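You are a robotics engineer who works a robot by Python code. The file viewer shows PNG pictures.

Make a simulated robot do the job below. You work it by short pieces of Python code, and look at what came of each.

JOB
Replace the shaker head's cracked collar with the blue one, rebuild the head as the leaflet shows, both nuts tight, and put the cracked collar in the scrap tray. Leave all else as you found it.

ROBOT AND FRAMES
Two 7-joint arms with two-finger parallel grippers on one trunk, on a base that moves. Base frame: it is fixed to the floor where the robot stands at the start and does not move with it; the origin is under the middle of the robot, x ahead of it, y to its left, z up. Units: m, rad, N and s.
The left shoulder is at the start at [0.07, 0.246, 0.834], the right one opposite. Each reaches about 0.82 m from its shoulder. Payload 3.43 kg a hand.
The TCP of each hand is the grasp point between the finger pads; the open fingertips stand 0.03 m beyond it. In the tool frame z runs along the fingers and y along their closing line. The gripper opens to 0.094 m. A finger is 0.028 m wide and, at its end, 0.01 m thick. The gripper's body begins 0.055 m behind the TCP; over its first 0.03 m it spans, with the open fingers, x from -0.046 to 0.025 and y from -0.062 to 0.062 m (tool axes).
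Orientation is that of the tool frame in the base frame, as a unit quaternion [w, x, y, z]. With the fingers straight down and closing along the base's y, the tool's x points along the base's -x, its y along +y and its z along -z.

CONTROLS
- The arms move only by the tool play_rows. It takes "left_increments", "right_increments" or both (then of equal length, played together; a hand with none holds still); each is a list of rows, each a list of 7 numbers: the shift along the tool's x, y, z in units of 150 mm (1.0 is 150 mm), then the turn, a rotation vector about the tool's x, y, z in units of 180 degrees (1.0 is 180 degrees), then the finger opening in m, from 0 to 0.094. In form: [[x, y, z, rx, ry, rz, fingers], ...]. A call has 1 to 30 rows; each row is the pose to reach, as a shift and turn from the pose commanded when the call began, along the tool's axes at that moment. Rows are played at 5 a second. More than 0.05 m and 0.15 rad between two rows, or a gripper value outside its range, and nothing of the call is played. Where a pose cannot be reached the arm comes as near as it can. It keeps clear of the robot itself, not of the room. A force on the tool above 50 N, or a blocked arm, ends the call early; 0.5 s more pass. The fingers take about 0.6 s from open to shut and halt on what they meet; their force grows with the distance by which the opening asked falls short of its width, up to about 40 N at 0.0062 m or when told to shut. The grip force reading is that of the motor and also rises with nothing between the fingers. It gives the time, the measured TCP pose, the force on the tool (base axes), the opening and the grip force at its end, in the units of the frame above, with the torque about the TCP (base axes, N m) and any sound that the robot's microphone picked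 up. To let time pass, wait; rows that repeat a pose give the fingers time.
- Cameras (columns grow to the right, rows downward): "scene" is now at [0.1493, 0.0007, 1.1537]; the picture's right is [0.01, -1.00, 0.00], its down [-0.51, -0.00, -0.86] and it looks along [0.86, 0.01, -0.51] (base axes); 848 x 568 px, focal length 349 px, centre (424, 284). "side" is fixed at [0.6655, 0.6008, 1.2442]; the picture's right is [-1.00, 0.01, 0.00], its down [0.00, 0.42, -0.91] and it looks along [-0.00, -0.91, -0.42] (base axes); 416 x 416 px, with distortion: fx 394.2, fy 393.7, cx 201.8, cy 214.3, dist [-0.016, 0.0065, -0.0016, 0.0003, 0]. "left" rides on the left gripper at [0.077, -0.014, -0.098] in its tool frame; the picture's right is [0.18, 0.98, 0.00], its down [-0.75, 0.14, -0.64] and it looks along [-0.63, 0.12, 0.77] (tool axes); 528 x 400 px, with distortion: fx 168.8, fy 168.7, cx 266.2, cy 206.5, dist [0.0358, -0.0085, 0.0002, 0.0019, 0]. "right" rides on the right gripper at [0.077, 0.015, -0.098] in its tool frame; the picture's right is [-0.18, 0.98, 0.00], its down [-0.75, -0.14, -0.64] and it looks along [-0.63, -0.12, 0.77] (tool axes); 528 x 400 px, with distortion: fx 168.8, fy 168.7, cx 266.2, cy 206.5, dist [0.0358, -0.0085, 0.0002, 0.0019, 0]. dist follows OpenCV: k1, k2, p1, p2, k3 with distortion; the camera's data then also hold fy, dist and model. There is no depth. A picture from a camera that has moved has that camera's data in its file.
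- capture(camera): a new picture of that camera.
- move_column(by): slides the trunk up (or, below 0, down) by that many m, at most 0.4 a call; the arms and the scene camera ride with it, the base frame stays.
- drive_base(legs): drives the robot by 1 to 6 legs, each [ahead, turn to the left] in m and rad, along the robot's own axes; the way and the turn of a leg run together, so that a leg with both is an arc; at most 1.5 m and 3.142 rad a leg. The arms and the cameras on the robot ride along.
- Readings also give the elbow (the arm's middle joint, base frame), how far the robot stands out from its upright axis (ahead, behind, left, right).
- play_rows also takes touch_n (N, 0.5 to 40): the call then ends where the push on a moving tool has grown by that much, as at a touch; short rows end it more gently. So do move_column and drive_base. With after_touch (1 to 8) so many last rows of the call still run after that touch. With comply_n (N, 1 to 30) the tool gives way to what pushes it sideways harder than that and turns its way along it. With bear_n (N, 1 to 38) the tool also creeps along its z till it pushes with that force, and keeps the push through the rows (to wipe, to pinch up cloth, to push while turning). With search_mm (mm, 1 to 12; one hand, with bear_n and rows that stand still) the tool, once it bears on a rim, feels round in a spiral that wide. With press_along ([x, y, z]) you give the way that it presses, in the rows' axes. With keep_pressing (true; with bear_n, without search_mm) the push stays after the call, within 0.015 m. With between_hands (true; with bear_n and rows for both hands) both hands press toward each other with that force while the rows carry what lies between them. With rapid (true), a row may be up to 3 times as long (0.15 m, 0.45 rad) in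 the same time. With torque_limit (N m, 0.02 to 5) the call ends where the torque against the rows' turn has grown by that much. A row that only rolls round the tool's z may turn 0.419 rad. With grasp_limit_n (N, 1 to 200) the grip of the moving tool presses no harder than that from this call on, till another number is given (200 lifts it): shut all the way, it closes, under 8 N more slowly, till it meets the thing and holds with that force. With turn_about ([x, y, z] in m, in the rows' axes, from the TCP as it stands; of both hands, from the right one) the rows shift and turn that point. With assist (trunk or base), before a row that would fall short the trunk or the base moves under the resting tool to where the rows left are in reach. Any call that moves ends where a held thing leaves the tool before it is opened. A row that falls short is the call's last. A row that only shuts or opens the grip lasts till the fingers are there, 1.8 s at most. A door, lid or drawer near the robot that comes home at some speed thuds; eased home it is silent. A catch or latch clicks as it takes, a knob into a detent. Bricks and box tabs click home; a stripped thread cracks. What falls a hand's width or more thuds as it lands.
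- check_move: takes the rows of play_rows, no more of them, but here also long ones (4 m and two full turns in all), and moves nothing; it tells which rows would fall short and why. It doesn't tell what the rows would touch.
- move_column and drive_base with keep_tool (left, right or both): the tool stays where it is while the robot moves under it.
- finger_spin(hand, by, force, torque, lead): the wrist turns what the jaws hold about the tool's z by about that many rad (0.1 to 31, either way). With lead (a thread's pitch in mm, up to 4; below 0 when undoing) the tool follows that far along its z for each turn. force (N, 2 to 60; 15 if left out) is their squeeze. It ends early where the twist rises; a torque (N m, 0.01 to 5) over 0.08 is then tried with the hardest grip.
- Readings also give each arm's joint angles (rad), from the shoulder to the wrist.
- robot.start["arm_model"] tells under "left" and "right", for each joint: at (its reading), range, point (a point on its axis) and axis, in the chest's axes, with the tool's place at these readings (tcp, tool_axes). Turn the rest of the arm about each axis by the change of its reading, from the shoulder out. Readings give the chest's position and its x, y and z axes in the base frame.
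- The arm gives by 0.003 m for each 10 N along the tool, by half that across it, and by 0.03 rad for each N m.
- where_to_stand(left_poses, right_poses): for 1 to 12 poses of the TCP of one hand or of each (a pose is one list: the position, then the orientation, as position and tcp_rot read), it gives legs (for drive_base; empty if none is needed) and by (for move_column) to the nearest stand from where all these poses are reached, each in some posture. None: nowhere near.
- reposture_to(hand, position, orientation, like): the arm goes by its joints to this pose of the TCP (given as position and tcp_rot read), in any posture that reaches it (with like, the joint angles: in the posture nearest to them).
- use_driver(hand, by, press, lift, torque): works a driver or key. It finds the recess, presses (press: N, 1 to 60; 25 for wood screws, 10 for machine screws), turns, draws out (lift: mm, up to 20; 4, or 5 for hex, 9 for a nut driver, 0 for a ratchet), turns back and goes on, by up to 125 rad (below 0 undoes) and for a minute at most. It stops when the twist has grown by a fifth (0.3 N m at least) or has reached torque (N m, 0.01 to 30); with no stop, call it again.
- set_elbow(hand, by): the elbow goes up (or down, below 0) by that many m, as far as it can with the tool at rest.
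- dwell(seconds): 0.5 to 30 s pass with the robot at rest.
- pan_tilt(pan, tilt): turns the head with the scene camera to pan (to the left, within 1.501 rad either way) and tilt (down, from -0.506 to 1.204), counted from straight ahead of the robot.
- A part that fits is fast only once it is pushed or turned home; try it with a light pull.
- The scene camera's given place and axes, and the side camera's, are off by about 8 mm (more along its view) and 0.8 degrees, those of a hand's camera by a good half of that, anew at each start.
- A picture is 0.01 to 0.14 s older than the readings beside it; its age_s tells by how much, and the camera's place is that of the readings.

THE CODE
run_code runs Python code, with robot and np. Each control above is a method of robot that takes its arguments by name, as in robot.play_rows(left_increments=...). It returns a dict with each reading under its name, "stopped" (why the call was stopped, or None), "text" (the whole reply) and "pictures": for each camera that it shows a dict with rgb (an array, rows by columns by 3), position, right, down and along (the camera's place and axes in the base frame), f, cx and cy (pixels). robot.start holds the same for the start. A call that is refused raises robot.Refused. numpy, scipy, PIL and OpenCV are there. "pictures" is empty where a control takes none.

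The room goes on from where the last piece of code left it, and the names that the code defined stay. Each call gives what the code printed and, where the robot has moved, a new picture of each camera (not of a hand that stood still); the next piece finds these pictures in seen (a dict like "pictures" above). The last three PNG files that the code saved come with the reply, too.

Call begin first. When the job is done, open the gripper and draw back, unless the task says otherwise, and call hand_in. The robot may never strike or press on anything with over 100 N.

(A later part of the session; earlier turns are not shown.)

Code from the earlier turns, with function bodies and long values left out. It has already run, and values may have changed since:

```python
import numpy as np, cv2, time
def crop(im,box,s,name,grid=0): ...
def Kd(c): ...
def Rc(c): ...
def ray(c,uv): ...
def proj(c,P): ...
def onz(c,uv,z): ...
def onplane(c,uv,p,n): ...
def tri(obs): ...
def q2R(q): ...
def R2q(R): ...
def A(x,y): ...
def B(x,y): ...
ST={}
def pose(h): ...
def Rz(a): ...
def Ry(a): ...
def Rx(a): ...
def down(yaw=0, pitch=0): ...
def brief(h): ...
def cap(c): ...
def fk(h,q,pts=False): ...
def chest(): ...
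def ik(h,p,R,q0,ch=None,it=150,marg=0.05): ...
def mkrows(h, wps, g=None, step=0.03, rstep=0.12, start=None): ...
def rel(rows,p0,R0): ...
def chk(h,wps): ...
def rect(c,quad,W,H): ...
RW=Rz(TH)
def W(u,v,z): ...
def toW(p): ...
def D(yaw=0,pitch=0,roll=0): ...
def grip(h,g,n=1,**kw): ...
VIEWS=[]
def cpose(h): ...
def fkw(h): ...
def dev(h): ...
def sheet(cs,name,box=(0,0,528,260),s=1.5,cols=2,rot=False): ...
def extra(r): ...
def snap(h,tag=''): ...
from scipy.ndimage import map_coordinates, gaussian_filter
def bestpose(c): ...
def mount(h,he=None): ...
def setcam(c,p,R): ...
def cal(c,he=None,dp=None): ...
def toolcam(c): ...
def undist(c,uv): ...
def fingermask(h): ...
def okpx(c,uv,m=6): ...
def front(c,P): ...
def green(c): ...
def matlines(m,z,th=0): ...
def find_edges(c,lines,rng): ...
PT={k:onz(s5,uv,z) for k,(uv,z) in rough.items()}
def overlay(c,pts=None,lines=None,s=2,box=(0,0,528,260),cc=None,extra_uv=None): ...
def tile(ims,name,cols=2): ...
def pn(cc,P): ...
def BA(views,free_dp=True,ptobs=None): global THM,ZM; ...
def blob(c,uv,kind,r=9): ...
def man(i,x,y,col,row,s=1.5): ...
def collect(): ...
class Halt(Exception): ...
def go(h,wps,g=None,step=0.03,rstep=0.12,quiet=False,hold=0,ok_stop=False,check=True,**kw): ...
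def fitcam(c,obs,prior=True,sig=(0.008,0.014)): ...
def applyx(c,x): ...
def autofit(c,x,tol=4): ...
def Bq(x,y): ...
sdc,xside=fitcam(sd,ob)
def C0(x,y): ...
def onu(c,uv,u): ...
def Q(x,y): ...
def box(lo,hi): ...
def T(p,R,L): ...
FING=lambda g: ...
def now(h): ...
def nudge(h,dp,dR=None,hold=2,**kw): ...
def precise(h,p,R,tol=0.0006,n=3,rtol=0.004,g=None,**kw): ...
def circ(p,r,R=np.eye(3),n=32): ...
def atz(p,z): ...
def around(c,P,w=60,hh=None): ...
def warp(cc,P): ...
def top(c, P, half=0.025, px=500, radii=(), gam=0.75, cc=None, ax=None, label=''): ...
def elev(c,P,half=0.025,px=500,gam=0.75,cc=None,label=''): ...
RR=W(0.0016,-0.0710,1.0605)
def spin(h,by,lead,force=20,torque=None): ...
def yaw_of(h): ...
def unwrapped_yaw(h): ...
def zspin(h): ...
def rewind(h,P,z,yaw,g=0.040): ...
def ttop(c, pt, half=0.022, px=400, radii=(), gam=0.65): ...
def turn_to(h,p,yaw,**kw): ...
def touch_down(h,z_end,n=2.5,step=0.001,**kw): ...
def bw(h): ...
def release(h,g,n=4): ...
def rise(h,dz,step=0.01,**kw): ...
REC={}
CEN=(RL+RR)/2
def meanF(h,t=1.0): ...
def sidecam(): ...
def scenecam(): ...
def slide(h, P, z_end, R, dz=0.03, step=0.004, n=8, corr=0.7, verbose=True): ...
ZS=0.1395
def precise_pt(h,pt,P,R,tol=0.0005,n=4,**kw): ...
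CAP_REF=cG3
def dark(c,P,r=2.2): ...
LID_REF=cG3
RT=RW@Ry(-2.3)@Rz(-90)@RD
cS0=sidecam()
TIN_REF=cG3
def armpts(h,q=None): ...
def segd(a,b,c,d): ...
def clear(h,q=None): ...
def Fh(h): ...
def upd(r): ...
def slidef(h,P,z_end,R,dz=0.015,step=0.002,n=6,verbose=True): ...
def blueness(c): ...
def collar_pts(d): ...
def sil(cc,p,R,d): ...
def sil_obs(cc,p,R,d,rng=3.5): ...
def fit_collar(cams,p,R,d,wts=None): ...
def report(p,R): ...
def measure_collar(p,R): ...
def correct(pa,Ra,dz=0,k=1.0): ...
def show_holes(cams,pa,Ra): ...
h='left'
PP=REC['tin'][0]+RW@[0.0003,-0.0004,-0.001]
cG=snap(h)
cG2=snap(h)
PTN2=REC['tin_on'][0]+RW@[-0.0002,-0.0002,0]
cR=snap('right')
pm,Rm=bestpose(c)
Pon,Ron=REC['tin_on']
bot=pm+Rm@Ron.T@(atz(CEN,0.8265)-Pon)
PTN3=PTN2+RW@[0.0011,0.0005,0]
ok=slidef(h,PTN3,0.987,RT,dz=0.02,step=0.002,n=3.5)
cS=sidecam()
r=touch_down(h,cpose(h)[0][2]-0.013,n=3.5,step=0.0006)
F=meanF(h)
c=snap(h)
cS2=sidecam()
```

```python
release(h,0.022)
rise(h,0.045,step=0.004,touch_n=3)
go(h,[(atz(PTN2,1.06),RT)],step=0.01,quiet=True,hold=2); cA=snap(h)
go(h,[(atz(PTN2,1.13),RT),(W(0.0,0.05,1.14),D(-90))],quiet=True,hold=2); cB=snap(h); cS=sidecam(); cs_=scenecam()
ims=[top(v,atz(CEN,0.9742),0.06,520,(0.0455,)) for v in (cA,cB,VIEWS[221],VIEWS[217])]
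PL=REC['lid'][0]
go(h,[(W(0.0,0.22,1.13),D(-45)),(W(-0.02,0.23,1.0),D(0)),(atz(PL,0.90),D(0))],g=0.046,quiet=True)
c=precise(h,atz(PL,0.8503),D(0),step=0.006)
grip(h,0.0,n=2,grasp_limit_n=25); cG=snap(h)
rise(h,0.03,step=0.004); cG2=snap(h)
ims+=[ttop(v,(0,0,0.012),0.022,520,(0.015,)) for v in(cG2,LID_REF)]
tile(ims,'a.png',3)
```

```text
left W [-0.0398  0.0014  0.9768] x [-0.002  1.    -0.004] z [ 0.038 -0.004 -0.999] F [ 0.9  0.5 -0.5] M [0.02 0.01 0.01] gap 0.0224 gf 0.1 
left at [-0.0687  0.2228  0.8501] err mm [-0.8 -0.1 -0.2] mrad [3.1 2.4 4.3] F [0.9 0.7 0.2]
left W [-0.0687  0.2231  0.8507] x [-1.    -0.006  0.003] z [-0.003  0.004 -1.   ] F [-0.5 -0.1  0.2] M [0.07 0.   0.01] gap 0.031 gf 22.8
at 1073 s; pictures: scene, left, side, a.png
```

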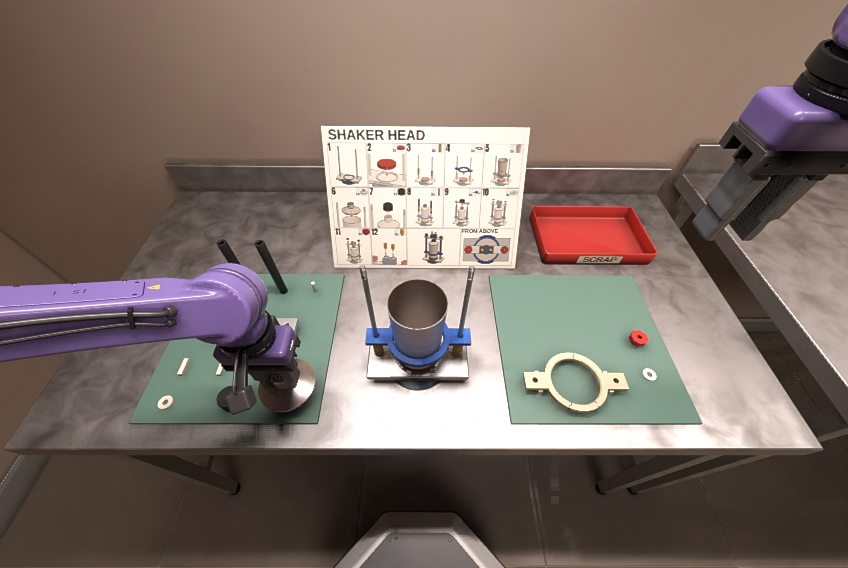

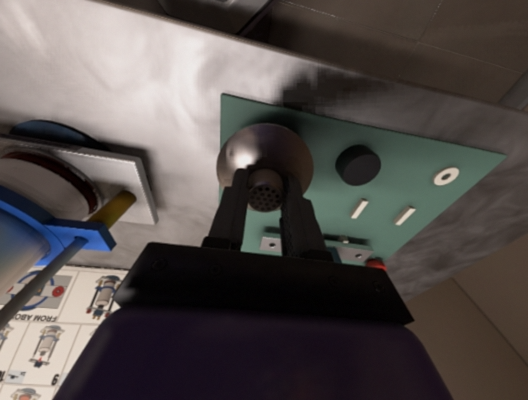

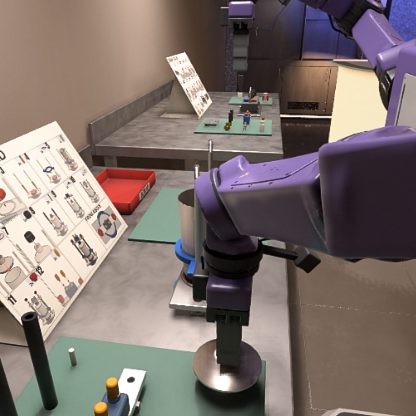

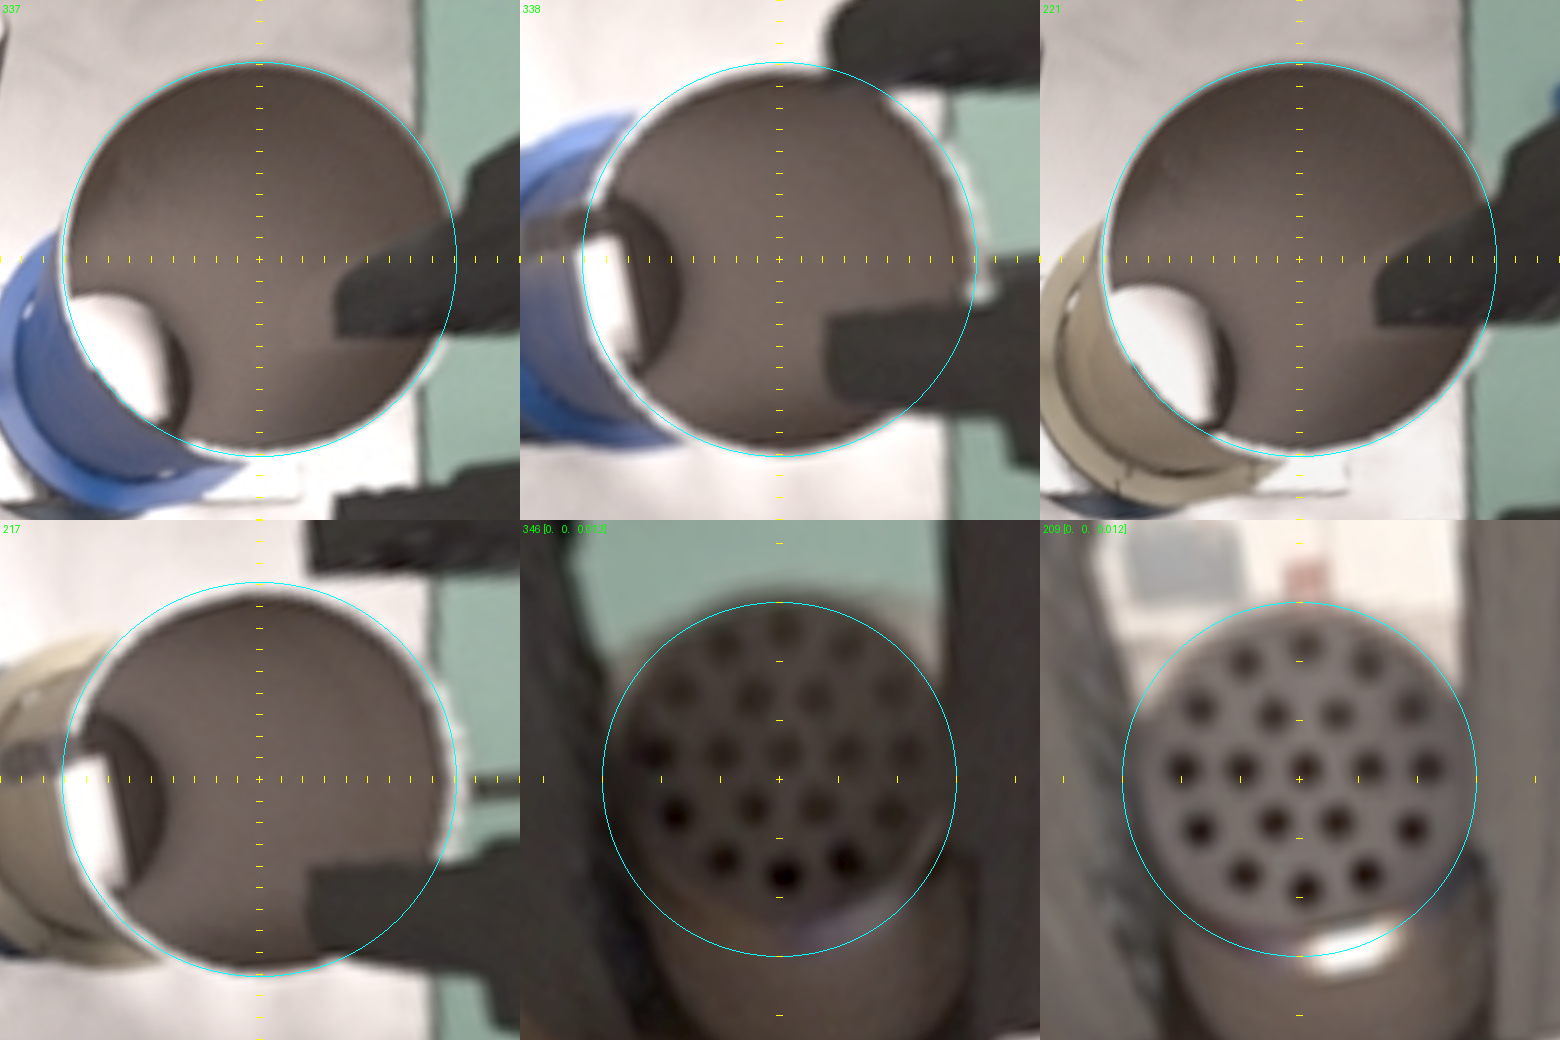

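```python
TINC=CEN+RW@[0.0002,0.0005,0]
go(h,[(W(-0.04,0.222,1.0),D(0)),(W(-0.03,0.22,1.15),D(0)),(atz(CEN,1.15),D(0))],quiet=True,step=0.025)
go(h,[(atz(TINC,1.07),D(0))],quiet=True,step=0.01,touch_n=3)
c=precise(h,atz(TINC,1.048)+RW@[-0.001,0,0],D(0),step=0.005)
def strainer(c,z0=0.012):
    tc=toolcam(c); ang=np.radians(np.arange(0,360,30)); pat=np.r_[[[0,0]],0.0104*np.c_[np.sin(ang),np.cos(ang)],0.0052*np.c_[np.sin(ang[::2]),np.cos(ang[::2])]]
    g=c['rgb'].astype(float).mean(2); g=gaussian_filter(g,0.4)-gaussian_filter(g,2.0); best=None
    from scipy.optimize import minimize
    def f(x):
        P=np.c_[pat@Rz(x[3]*3)[:2,:2].T+x[:2]*1e-3,np.full(len(pat),z0+x[2]*1e-3)]; uv=proj(tc,P); return map_coordinates(g,uv.T[::-1],order=3).sum()
    for x0 in([0,0,0,0],[-2,0,0,0],[2,0,0,0]):
        s=minimize(f,np.array(x0,float),method='Powell')
        if best is None or s.fun<best.fun: best=s
    return best.x,best.fun
print(strainer(c),strainer(LID_REF),strainer(cG2))
cS=sidecam(); cs_=scenecam()
tile([ttop(v,(0,0,0.012),0.022,520,(0.015,)) for v in(c,LID_REF)]+[elev(cS,atz(CEN,0.99),0.06,520,cc=cS),elev(VIEWS[206] if False else cS2,atz(CEN,0.99),0.06,520,cc=cS2),top(c,atz(TINC,bestpose(c)[0][2]-0.0505),0.06,520,(0.046,))],'a.png',3)
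```

```text
left at [0.0005 0.0015 1.0473] err mm [ 0.   0.3 -0.7] mrad [ 2.9  0.9 -4.5] F [-0.6 -0.5 -1.1]
(array([-2.2944, -0.4352, -0.0568,  0.003 ]), np.float64(-627.6072968973331)) (array([-0.9548, -0.4944, -0.0282, -0.0428]), np.float64(-710.6609896444425)) (array([ 1.9611, -1.3433, -5.8816, -0.1334]), np.float64(-223.40226014950895))
at 1085 s; pictures: scene, left, side, a.png
```

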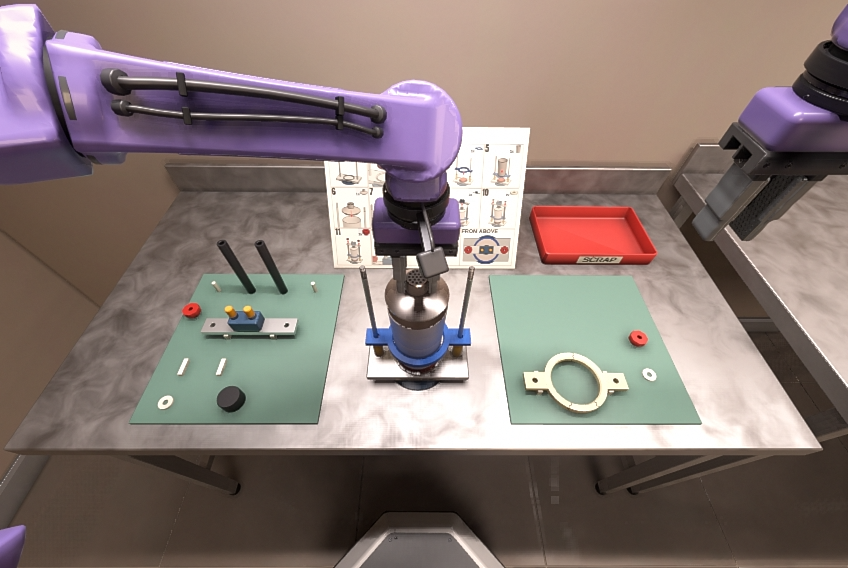

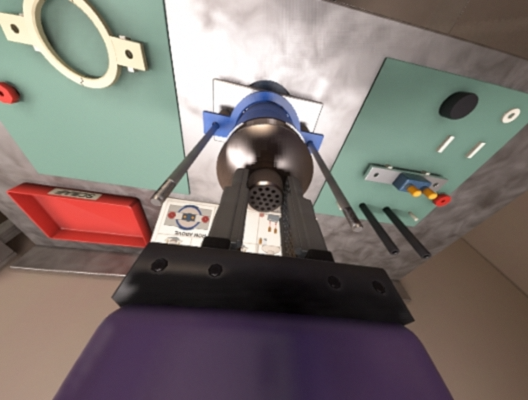

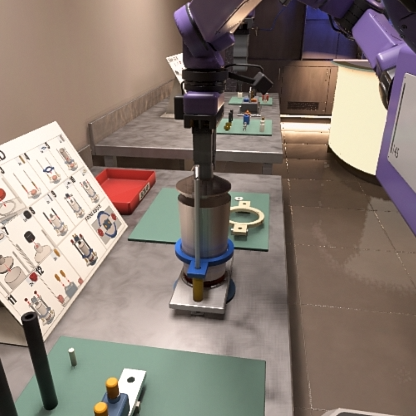

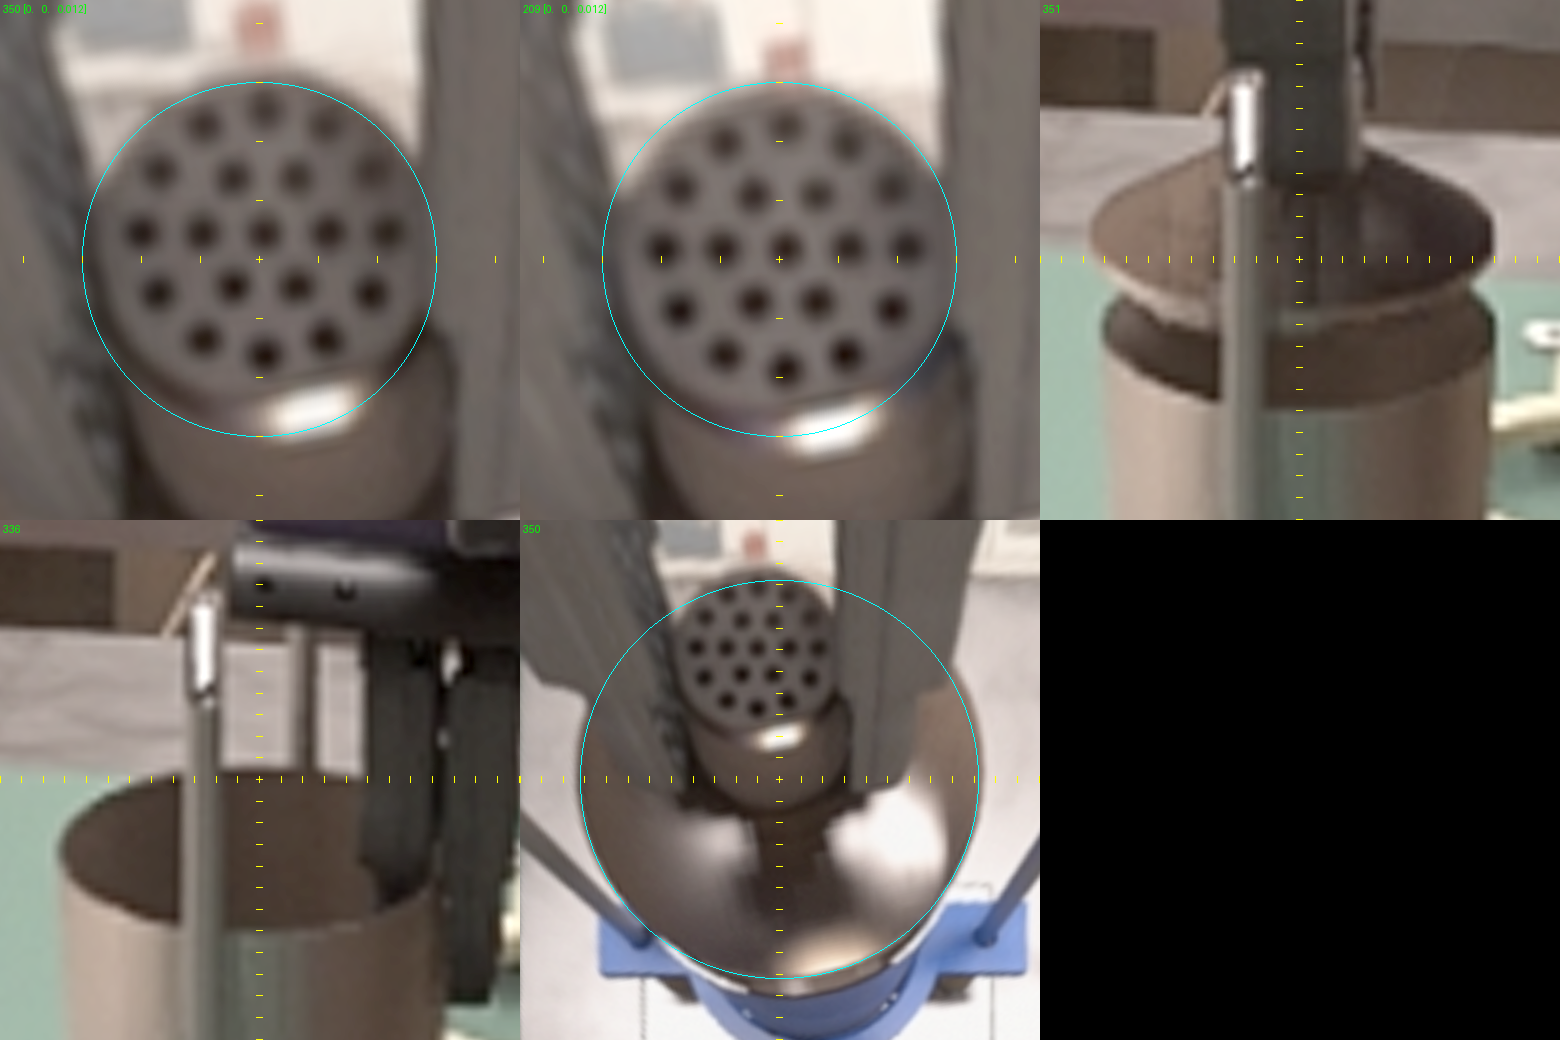

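```python
PLD=TINC+RW@[-0.0021,0.0003,0]
c=precise(h,atz(PLD,1.041),D(0),step=0.002,rtol=0.01)
cS=sidecam()
r=touch_down(h,cpose(h)[0][2]-0.018,n=3,step=0.0007); F=meanF(h); print(F)
c=snap(h); print(toW(bestpose(c)[0]),'was',toW(REC['lid_on'][0]),strainer(c)); cS2=sidecam()
tile([elev(v,atz(CEN,0.99),0.06,520,cc=v) for v in (cS,cS2)]+[elev(sdc,atz(CEN,0.99),0.06,520,cc=sdc)],'a.png',3)
```

```text
left at [-0.0008  0.001   1.0396] err mm [-0.1 -0.4 -1.4] mrad [-5.4  2.4 -5.3] F [ 0.2 -0.7 -0.1]
   >> stopped in row 22 (left hand): the force on the tool changed by as much as was asked; the commanded pose now lies on the row's line, as far along as the tool got
left W [-0.0006  0.0008  1.0281] x [-1.     0.005  0.001] z [-0.001 -0.002 -1.   ] F [-0.6  0.2  0.8] M [ 0.04 -0.02 -0.05] gap 0.031 gf 22.3 | STOP
[ 0.3105 -0.2223  0.48  ]
[-0.0006  0.0007  1.0275] was [0.0015 0.0016 1.0279] (array([-0.9422, -0.7126, -1.8547, -0.0149]), np.float64(-576.160306549357))
at 1095 s; pictures: scene, left, side, a.png
```

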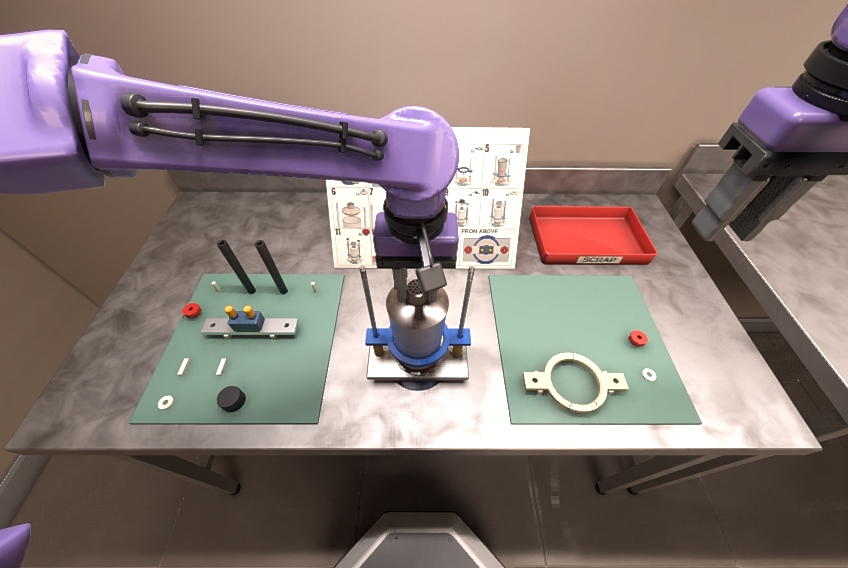

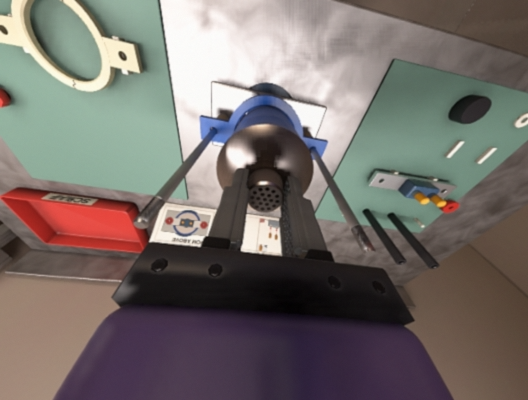

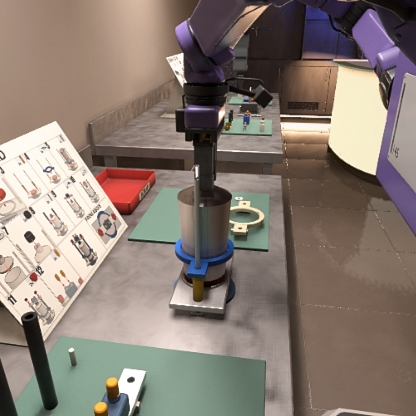

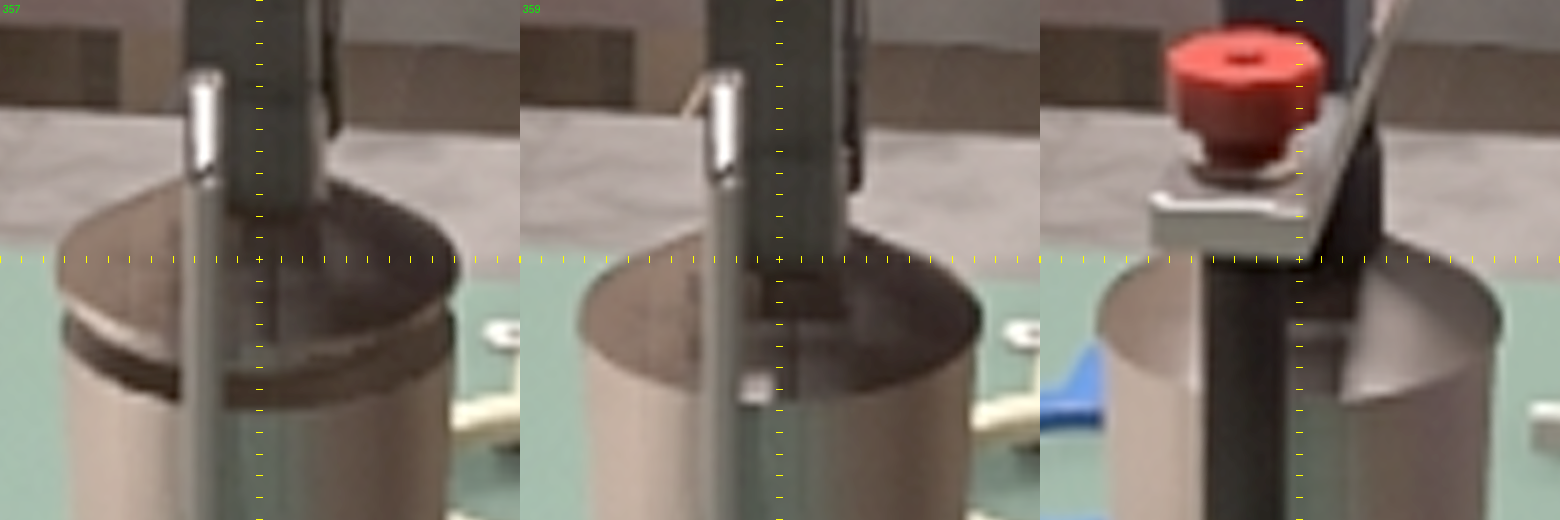

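```python
release(h,0.046); c1=snap(h)
rise(h,0.045,step=0.006); c2=snap(h)
ims=[top(v,atz(CEN,1.0163),0.022,400,(0.015,)) for v in(c1,c2,VIEWS[204],VIEWS[202])]
PCP=REC['cap'][0]
go(h,[(atz(CEN,1.13),D(0)),(W(-0.02,0.24,1.13),D(0)),(W(-0.05,0.31,1.0),D(0)),(atz(PCP,0.88),D(0))],g=0.052,quiet=True,step=0.025)
c=precise(h,atz(PCP,0.823),D(0),step=0.006)
grip(h,0.0,n=2,grasp_limit_n=20); cG=snap(h); print(toW(bestpose(cG)[0]))
rise(h,0.03,step=0.004)
go(h,[(W(-0.05,0.31,1.0),D(0)),(W(-0.02,0.24,1.13),D(0)),(atz(CEN,1.13),D(0))],quiet=True,step=0.025)
go(h,[(atz(CEN,1.08),D(0))],quiet=True,step=0.01,touch_n=3)
c=precise(h,atz(TINC,1.060),D(0),step=0.004); cS=sidecam(); cR=snap('right')
ims+=[ttop(v,(0,0,0.007),0.03,400,(0.019,)) for v in(c,CAP_REF)]+[elev(cS,atz(CEN,1.02),0.04,400,cc=cS),elev(cR,atz(CEN,1.02),0.04,400)]
tile(ims,'a.png',4)
```

```text
left W [-0.0004  0.0004  1.0278] x [-1.     0.003  0.002] z [-0.002 -0.003 -1.   ] F [-0.7  0.8  0.1] M [ 0.    0.   -0.01] gap 0.046 gf 0.2 
left at [-0.0823  0.3248  0.8227] err mm [-0.4  0.4 -0.3] mrad [-4.3  2.1  4.4] F [-0.4 -0.3 -0.6]
left W [-0.0816  0.3246  0.823 ] x [-1.    -0.004  0.002] z [-0.002 -0.004 -1.   ] F [ 0.8 -0.7 -0.3] M [-0.03  0.02  0.02] gap 0.0392 gf 19.4 
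[-0.0819  0.3249  0.8226]
left at [0.0015 0.0014 1.0597] err mm [ 0.   0.3 -0.3] mrad [-1.8 -0.9 -3.8] F [ 0.3  0.1 -0.1]
at 1122 s; pictures: scene, left, side, a.png
```

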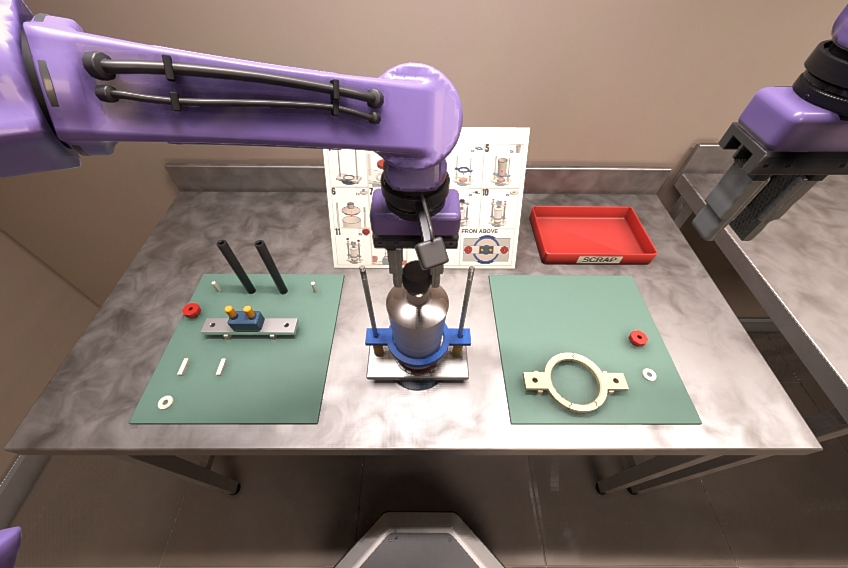

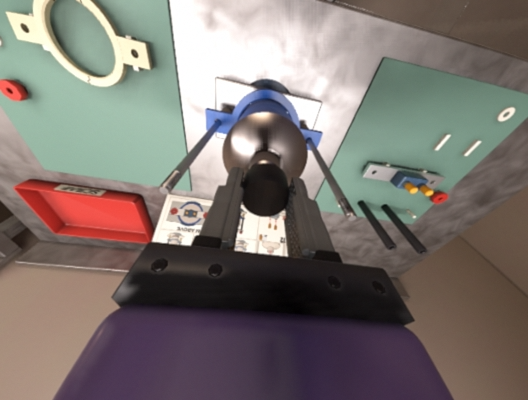

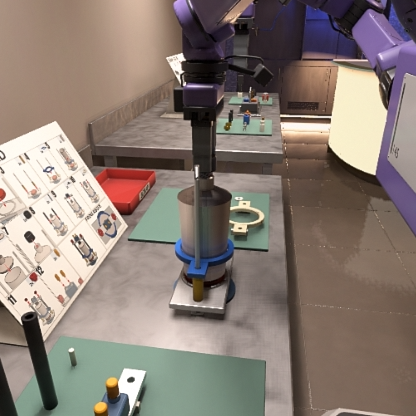

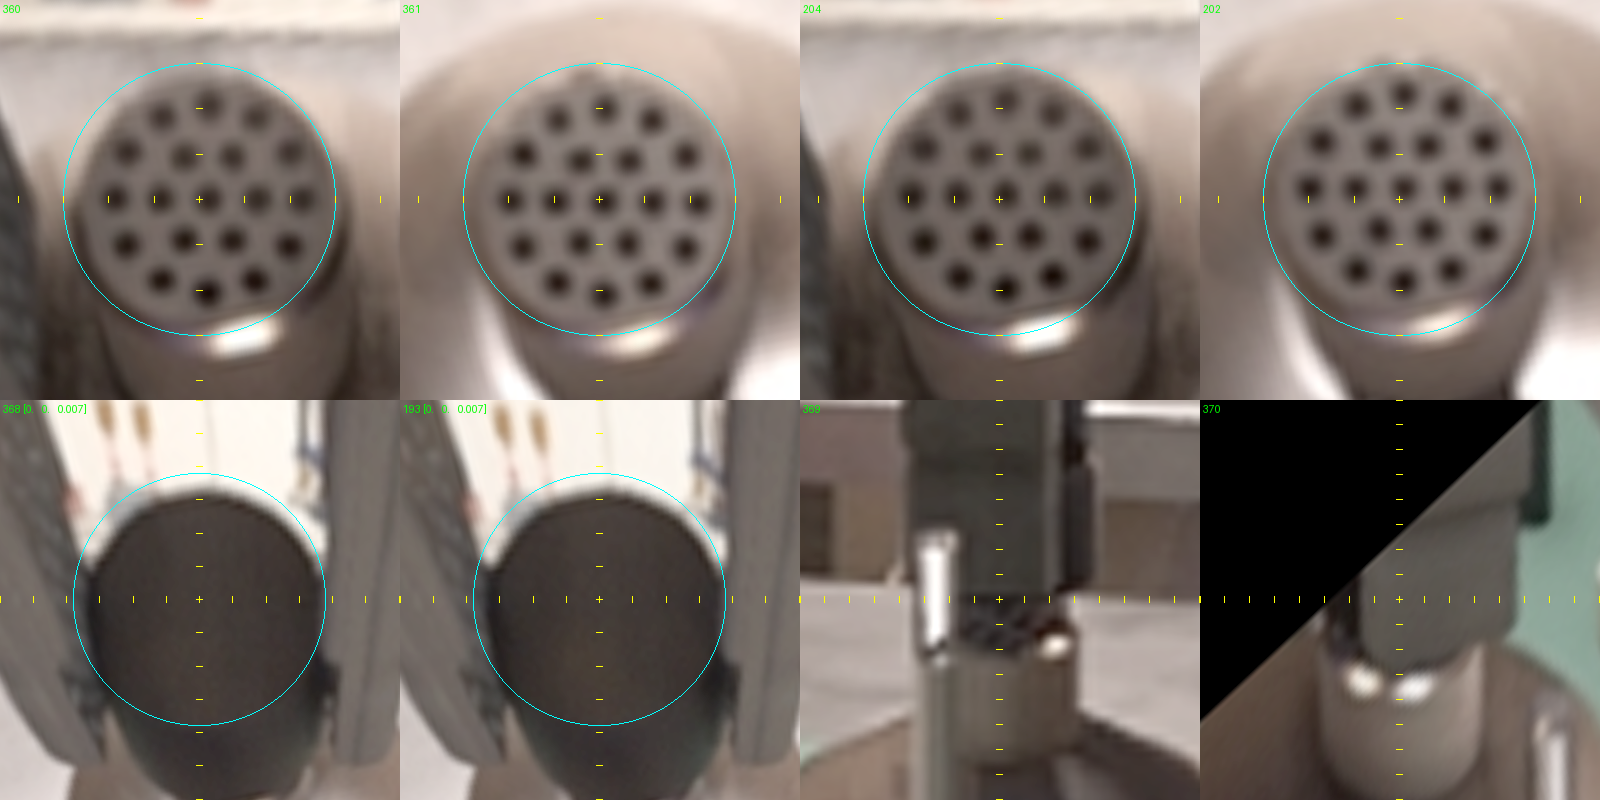

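```python
PCA=W(0.0005,0.0002,1.0)
c=precise(h,atz(PCA,1.055),D(0),step=0.002,rtol=0.01,tol=0.0005)
r=touch_down(h,1.040,n=2.5,step=0.0008)
if not r['stopped']: r=touch_down(h,1.022,n=3.5,step=0.0008)
F=meanF(h); print(F)
c=snap(h); print(toW(bestpose(c)[0]),'was',toW(REC['cap_on'][0])); cS2=sidecam()
tile([elev(cS2,atz(CEN,0.99),0.06,520,cc=cS2),ttop(c,(0,0,0.02),0.06,520),ttop(VIEWS[189],(0,0,0.02),0.06,520)],'a.png',3)
```

```text
left at [ 0.0007 -0.0003  1.055 ] err mm [ 0.2 -0.5 -0. ] mrad [-2.  -0.6 -2.8] F [ 0.2  0.4 -0.4]
left W [0.0012 0.0003 1.0405] x [-1.     0.004  0.   ] z [-0.    -0.002 -1.   ] F [ 0.2  0.8 -0.7] M [-0.    0.01 -0.01] gap 0.0392 gf 19.1 
   >> stopped in row 19 (left hand): the force on the tool changed by as much as was asked; the commanded pose now lies on the row's line, as far along as the tool got
left W [ 0.0009 -0.0003  1.0291] x [-1.     0.003  0.   ] z [-0.    -0.003 -1.   ] F [-0.4 -0.3  0.1] M [0.03 0.02 0.  ] gap 0.0392 gf 19.3 | STOP
[-0.0767  0.5245  0.98  ]
[0.0006 0.0001 1.0288] was [ 0.0013 -0.      1.0289]
at 1134 s; pictures: scene, left, side, a.png
```

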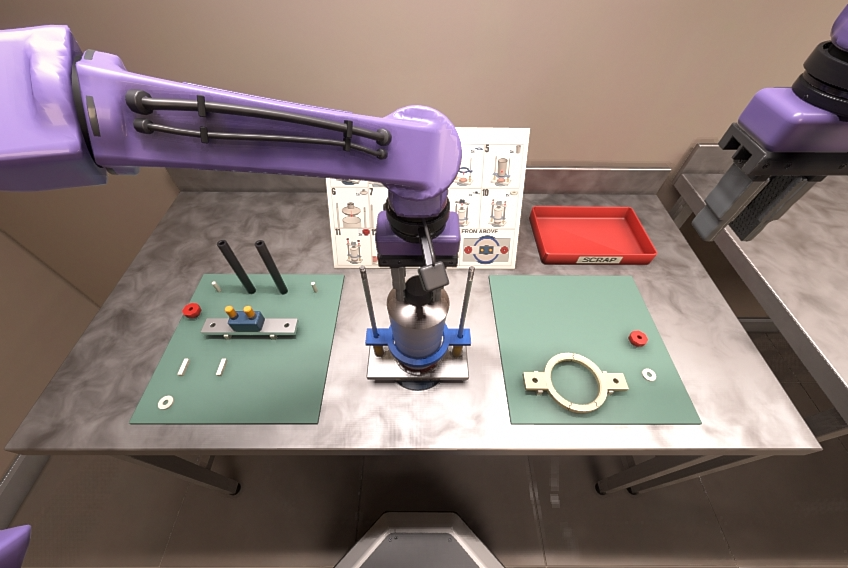

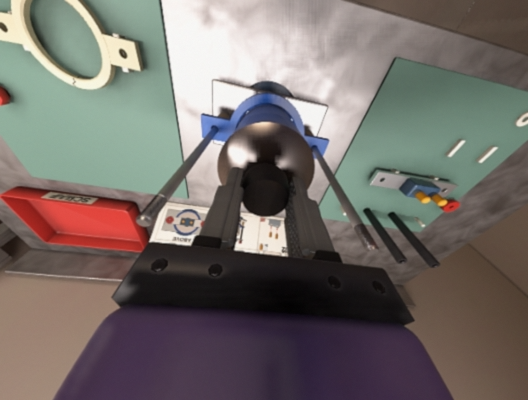

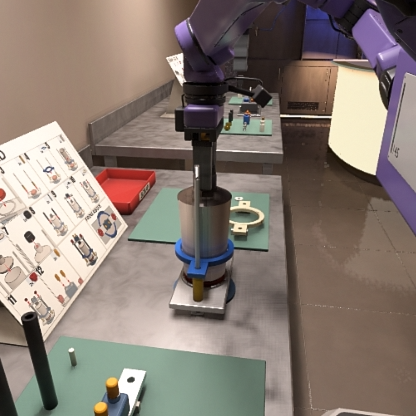

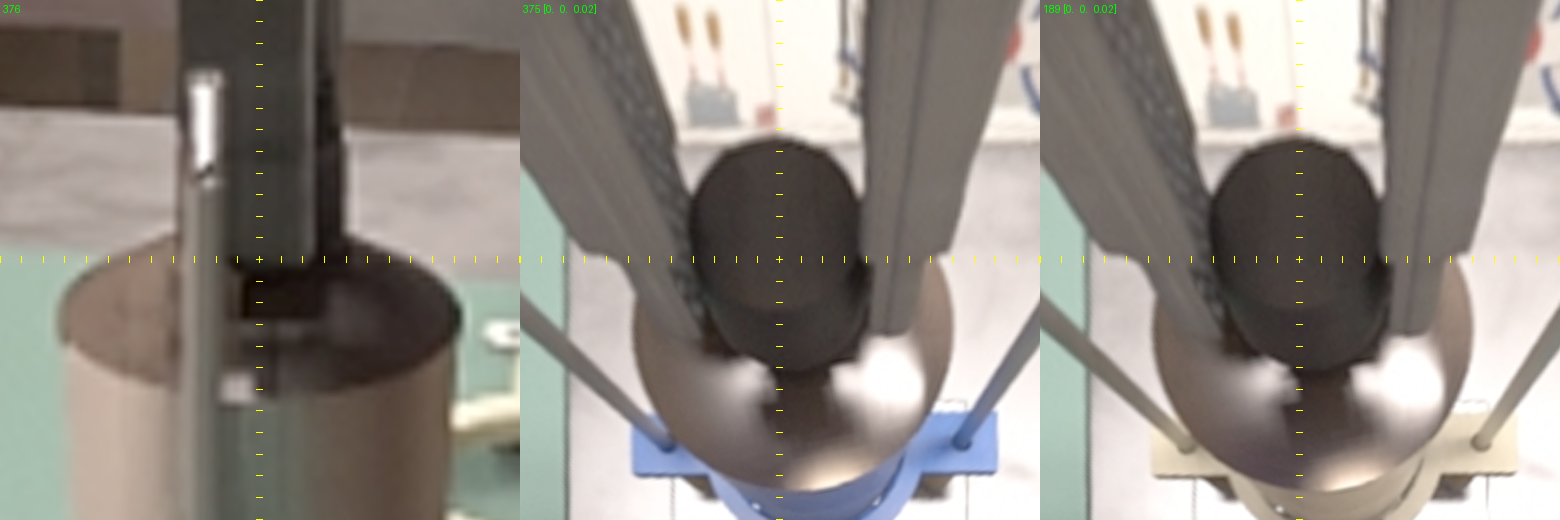

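```python
release(h,0.052)
rise(h,0.05,step=0.006); c2=snap(h)
go(h,[(atz(CEN,1.14),D(0)),(W(0.08,0.26,1.16),D(0))],quiet=True,hold=2)
cS3=sidecam(); cR=snap('right'); cs_=scenecam()
old=[v for v in VIEWS if v['cam']=='side' and v['id'] in(147,188,203)]
old=[setcam(v,sdc['position'],Rc(sdc)) for v in old]
tile([elev(v,atz(CEN,0.99),0.06,520,cc=v) for v in [cS3]+old]+[top(v,atz(CEN,0.977),0.06,520,(0.046,)) for v in (c2,VIEWS[183])],'a.png',3)
```

```text
left W [ 0.0008 -0.0007  1.0287] x [-1.     0.003 -0.001] z [ 0.001  0.001 -1.   ] F [0.2 1.1 1.2] M [0.01 0.   0.02] gap 0.0514 gf 0.1
at 1141 s; pictures: scene, left, side, a.png
```

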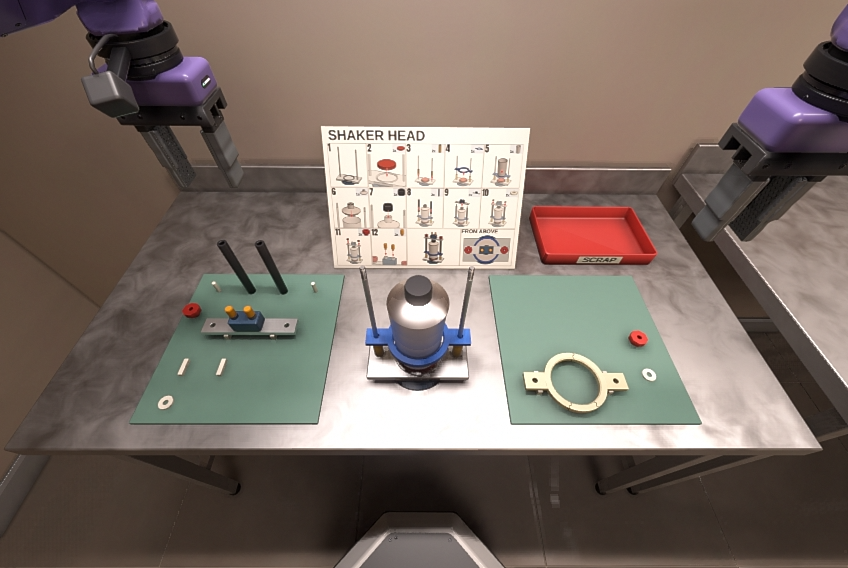

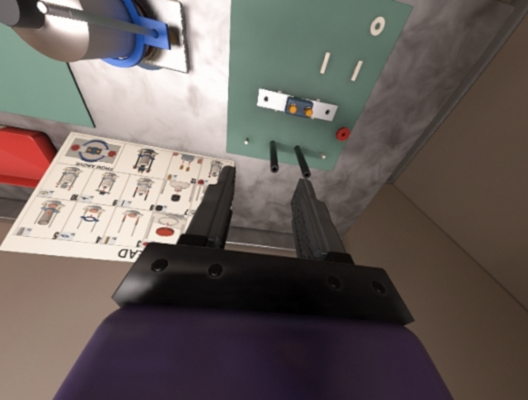

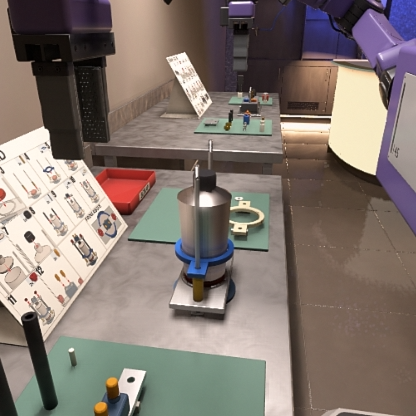

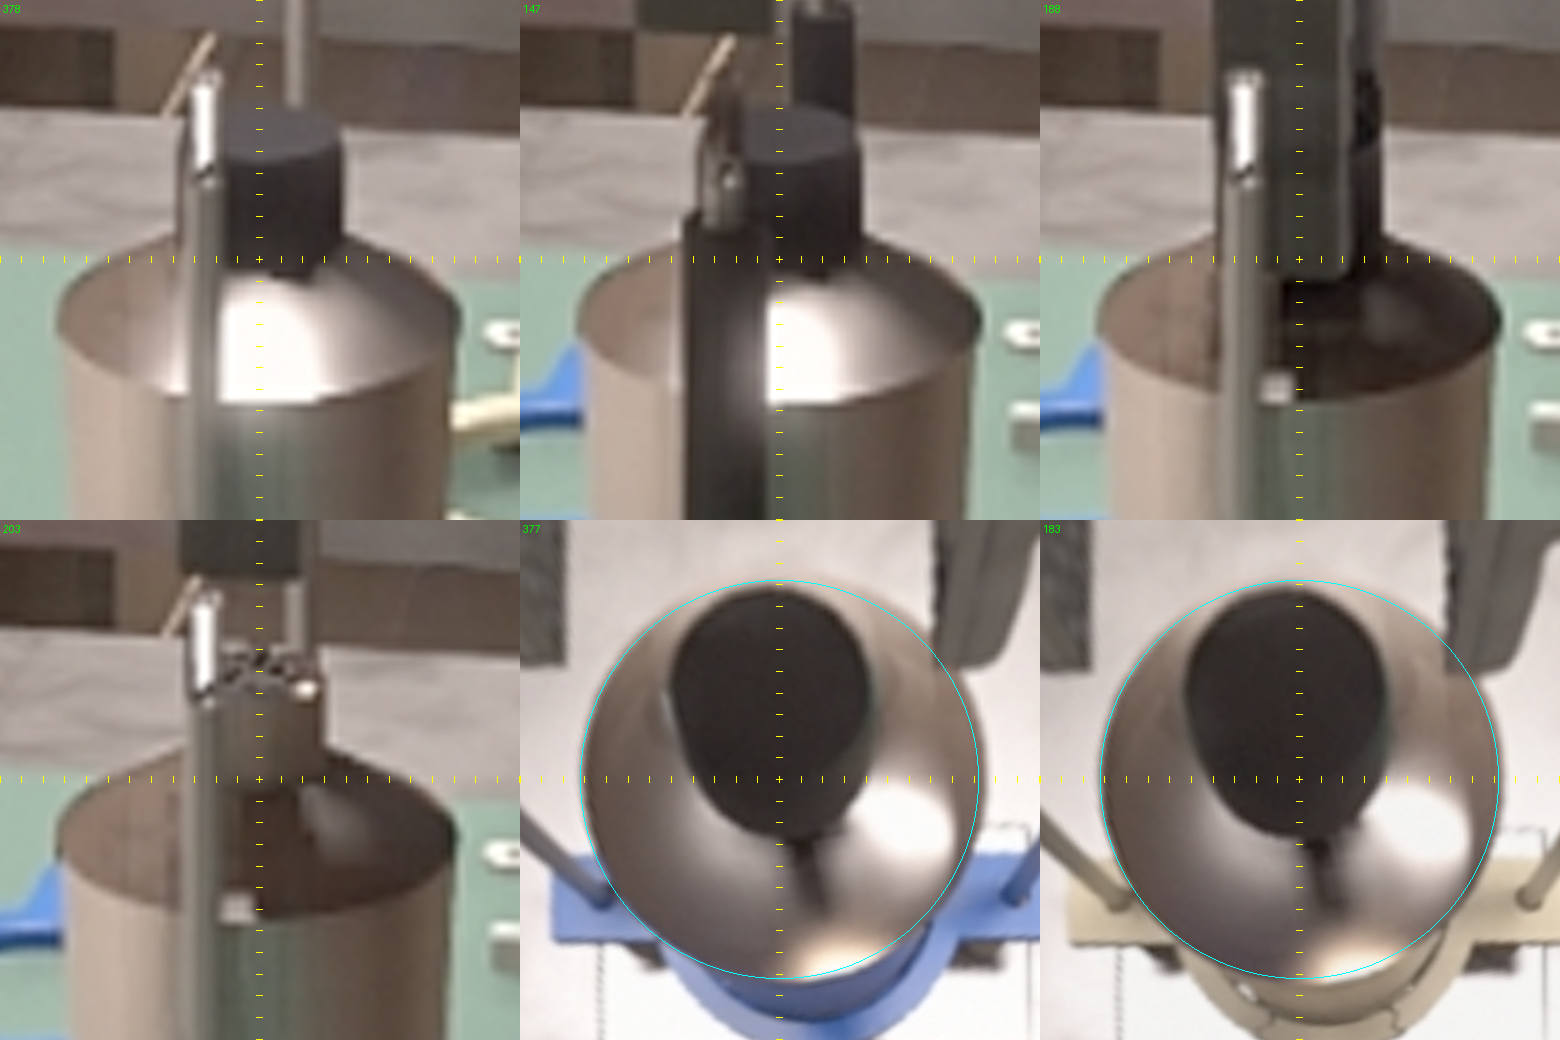

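```python
def fetch_sleeve(PG):
    go(h,[(atz(PG,1.05),D(0)),(atz(PG,0.995),D(0))],g=0.028,quiet=True,step=0.02,hold=2); cA=snap(h)
    go(h,(atz(PG,0.94),D(0)),step=0.005,touch_n=2.5,quiet=True)
    c=precise(h,atz(PG,0.9285),D(0),step=0.004)
    grip(h,0.0,n=2,grasp_limit_n=25); cG=snap(h); print(toW(bestpose(cG)[0]))
    assert 0.015<ST[h+'_finger_gap']<0.02
    ok=slide(h,PG,0.975,D(0),dz=0.016,step=0.003,n=5,verbose=False); assert ok
    go(h,[(atz(PG,1.10),D(0)),(W(0.04,0.22,1.23),D(0))],quiet=True,step=0.02)
    return cA
cA=fetch_sleeve(PT['peg2'])
go(h,[(atz(RR,1.23),D(0))],quiet=True,step=0.02)
c=precise_pt(h,(-0.0004,-0.0005,ZS),atz(RR,1.064),D(0),step=0.006)
cS=sidecam(); cs_=scenecam()
tile([top(cA,atz(PT['peg2'],0.939),0.02,400,(0.005,0.0085)),ttop(c,(0,0,ZS),0.02,400,(0.0085,)),ttop(VIEWS[174],(0,0,ZS),0.02,400,(0.0085,)),elev(cS,atz(RR,1.06),0.025,400,cc=cS),elev(cs_,atz(RR,1.06),0.025,400,cc=cs_)],'a.png',3)
```

```text
left at [0.161  0.2956 0.9281] err mm [ 0.5  0.2 -0.4] mrad [ 0.  -2.9 -4.2] F [0.2 1.  0. ]
left W [0.1609 0.2957 0.9281] x [-1.    -0.005  0.003] z [-0.003  0.002 -1.   ] F [0.1 0.5 0.8] M [-0.02 -0.   -0.04] gap 0.0173 gf 22.9 
[0.1608 0.2956 0.9277]
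left pt at [ 0.0018 -0.072   1.064 ] err mm [ 0.2 -1.   0. ] mrad [0.6 3.3 4.6] F [-0.1 -0.9  0.1]
at 1167 s; pictures: scene, left, side, a.png
```

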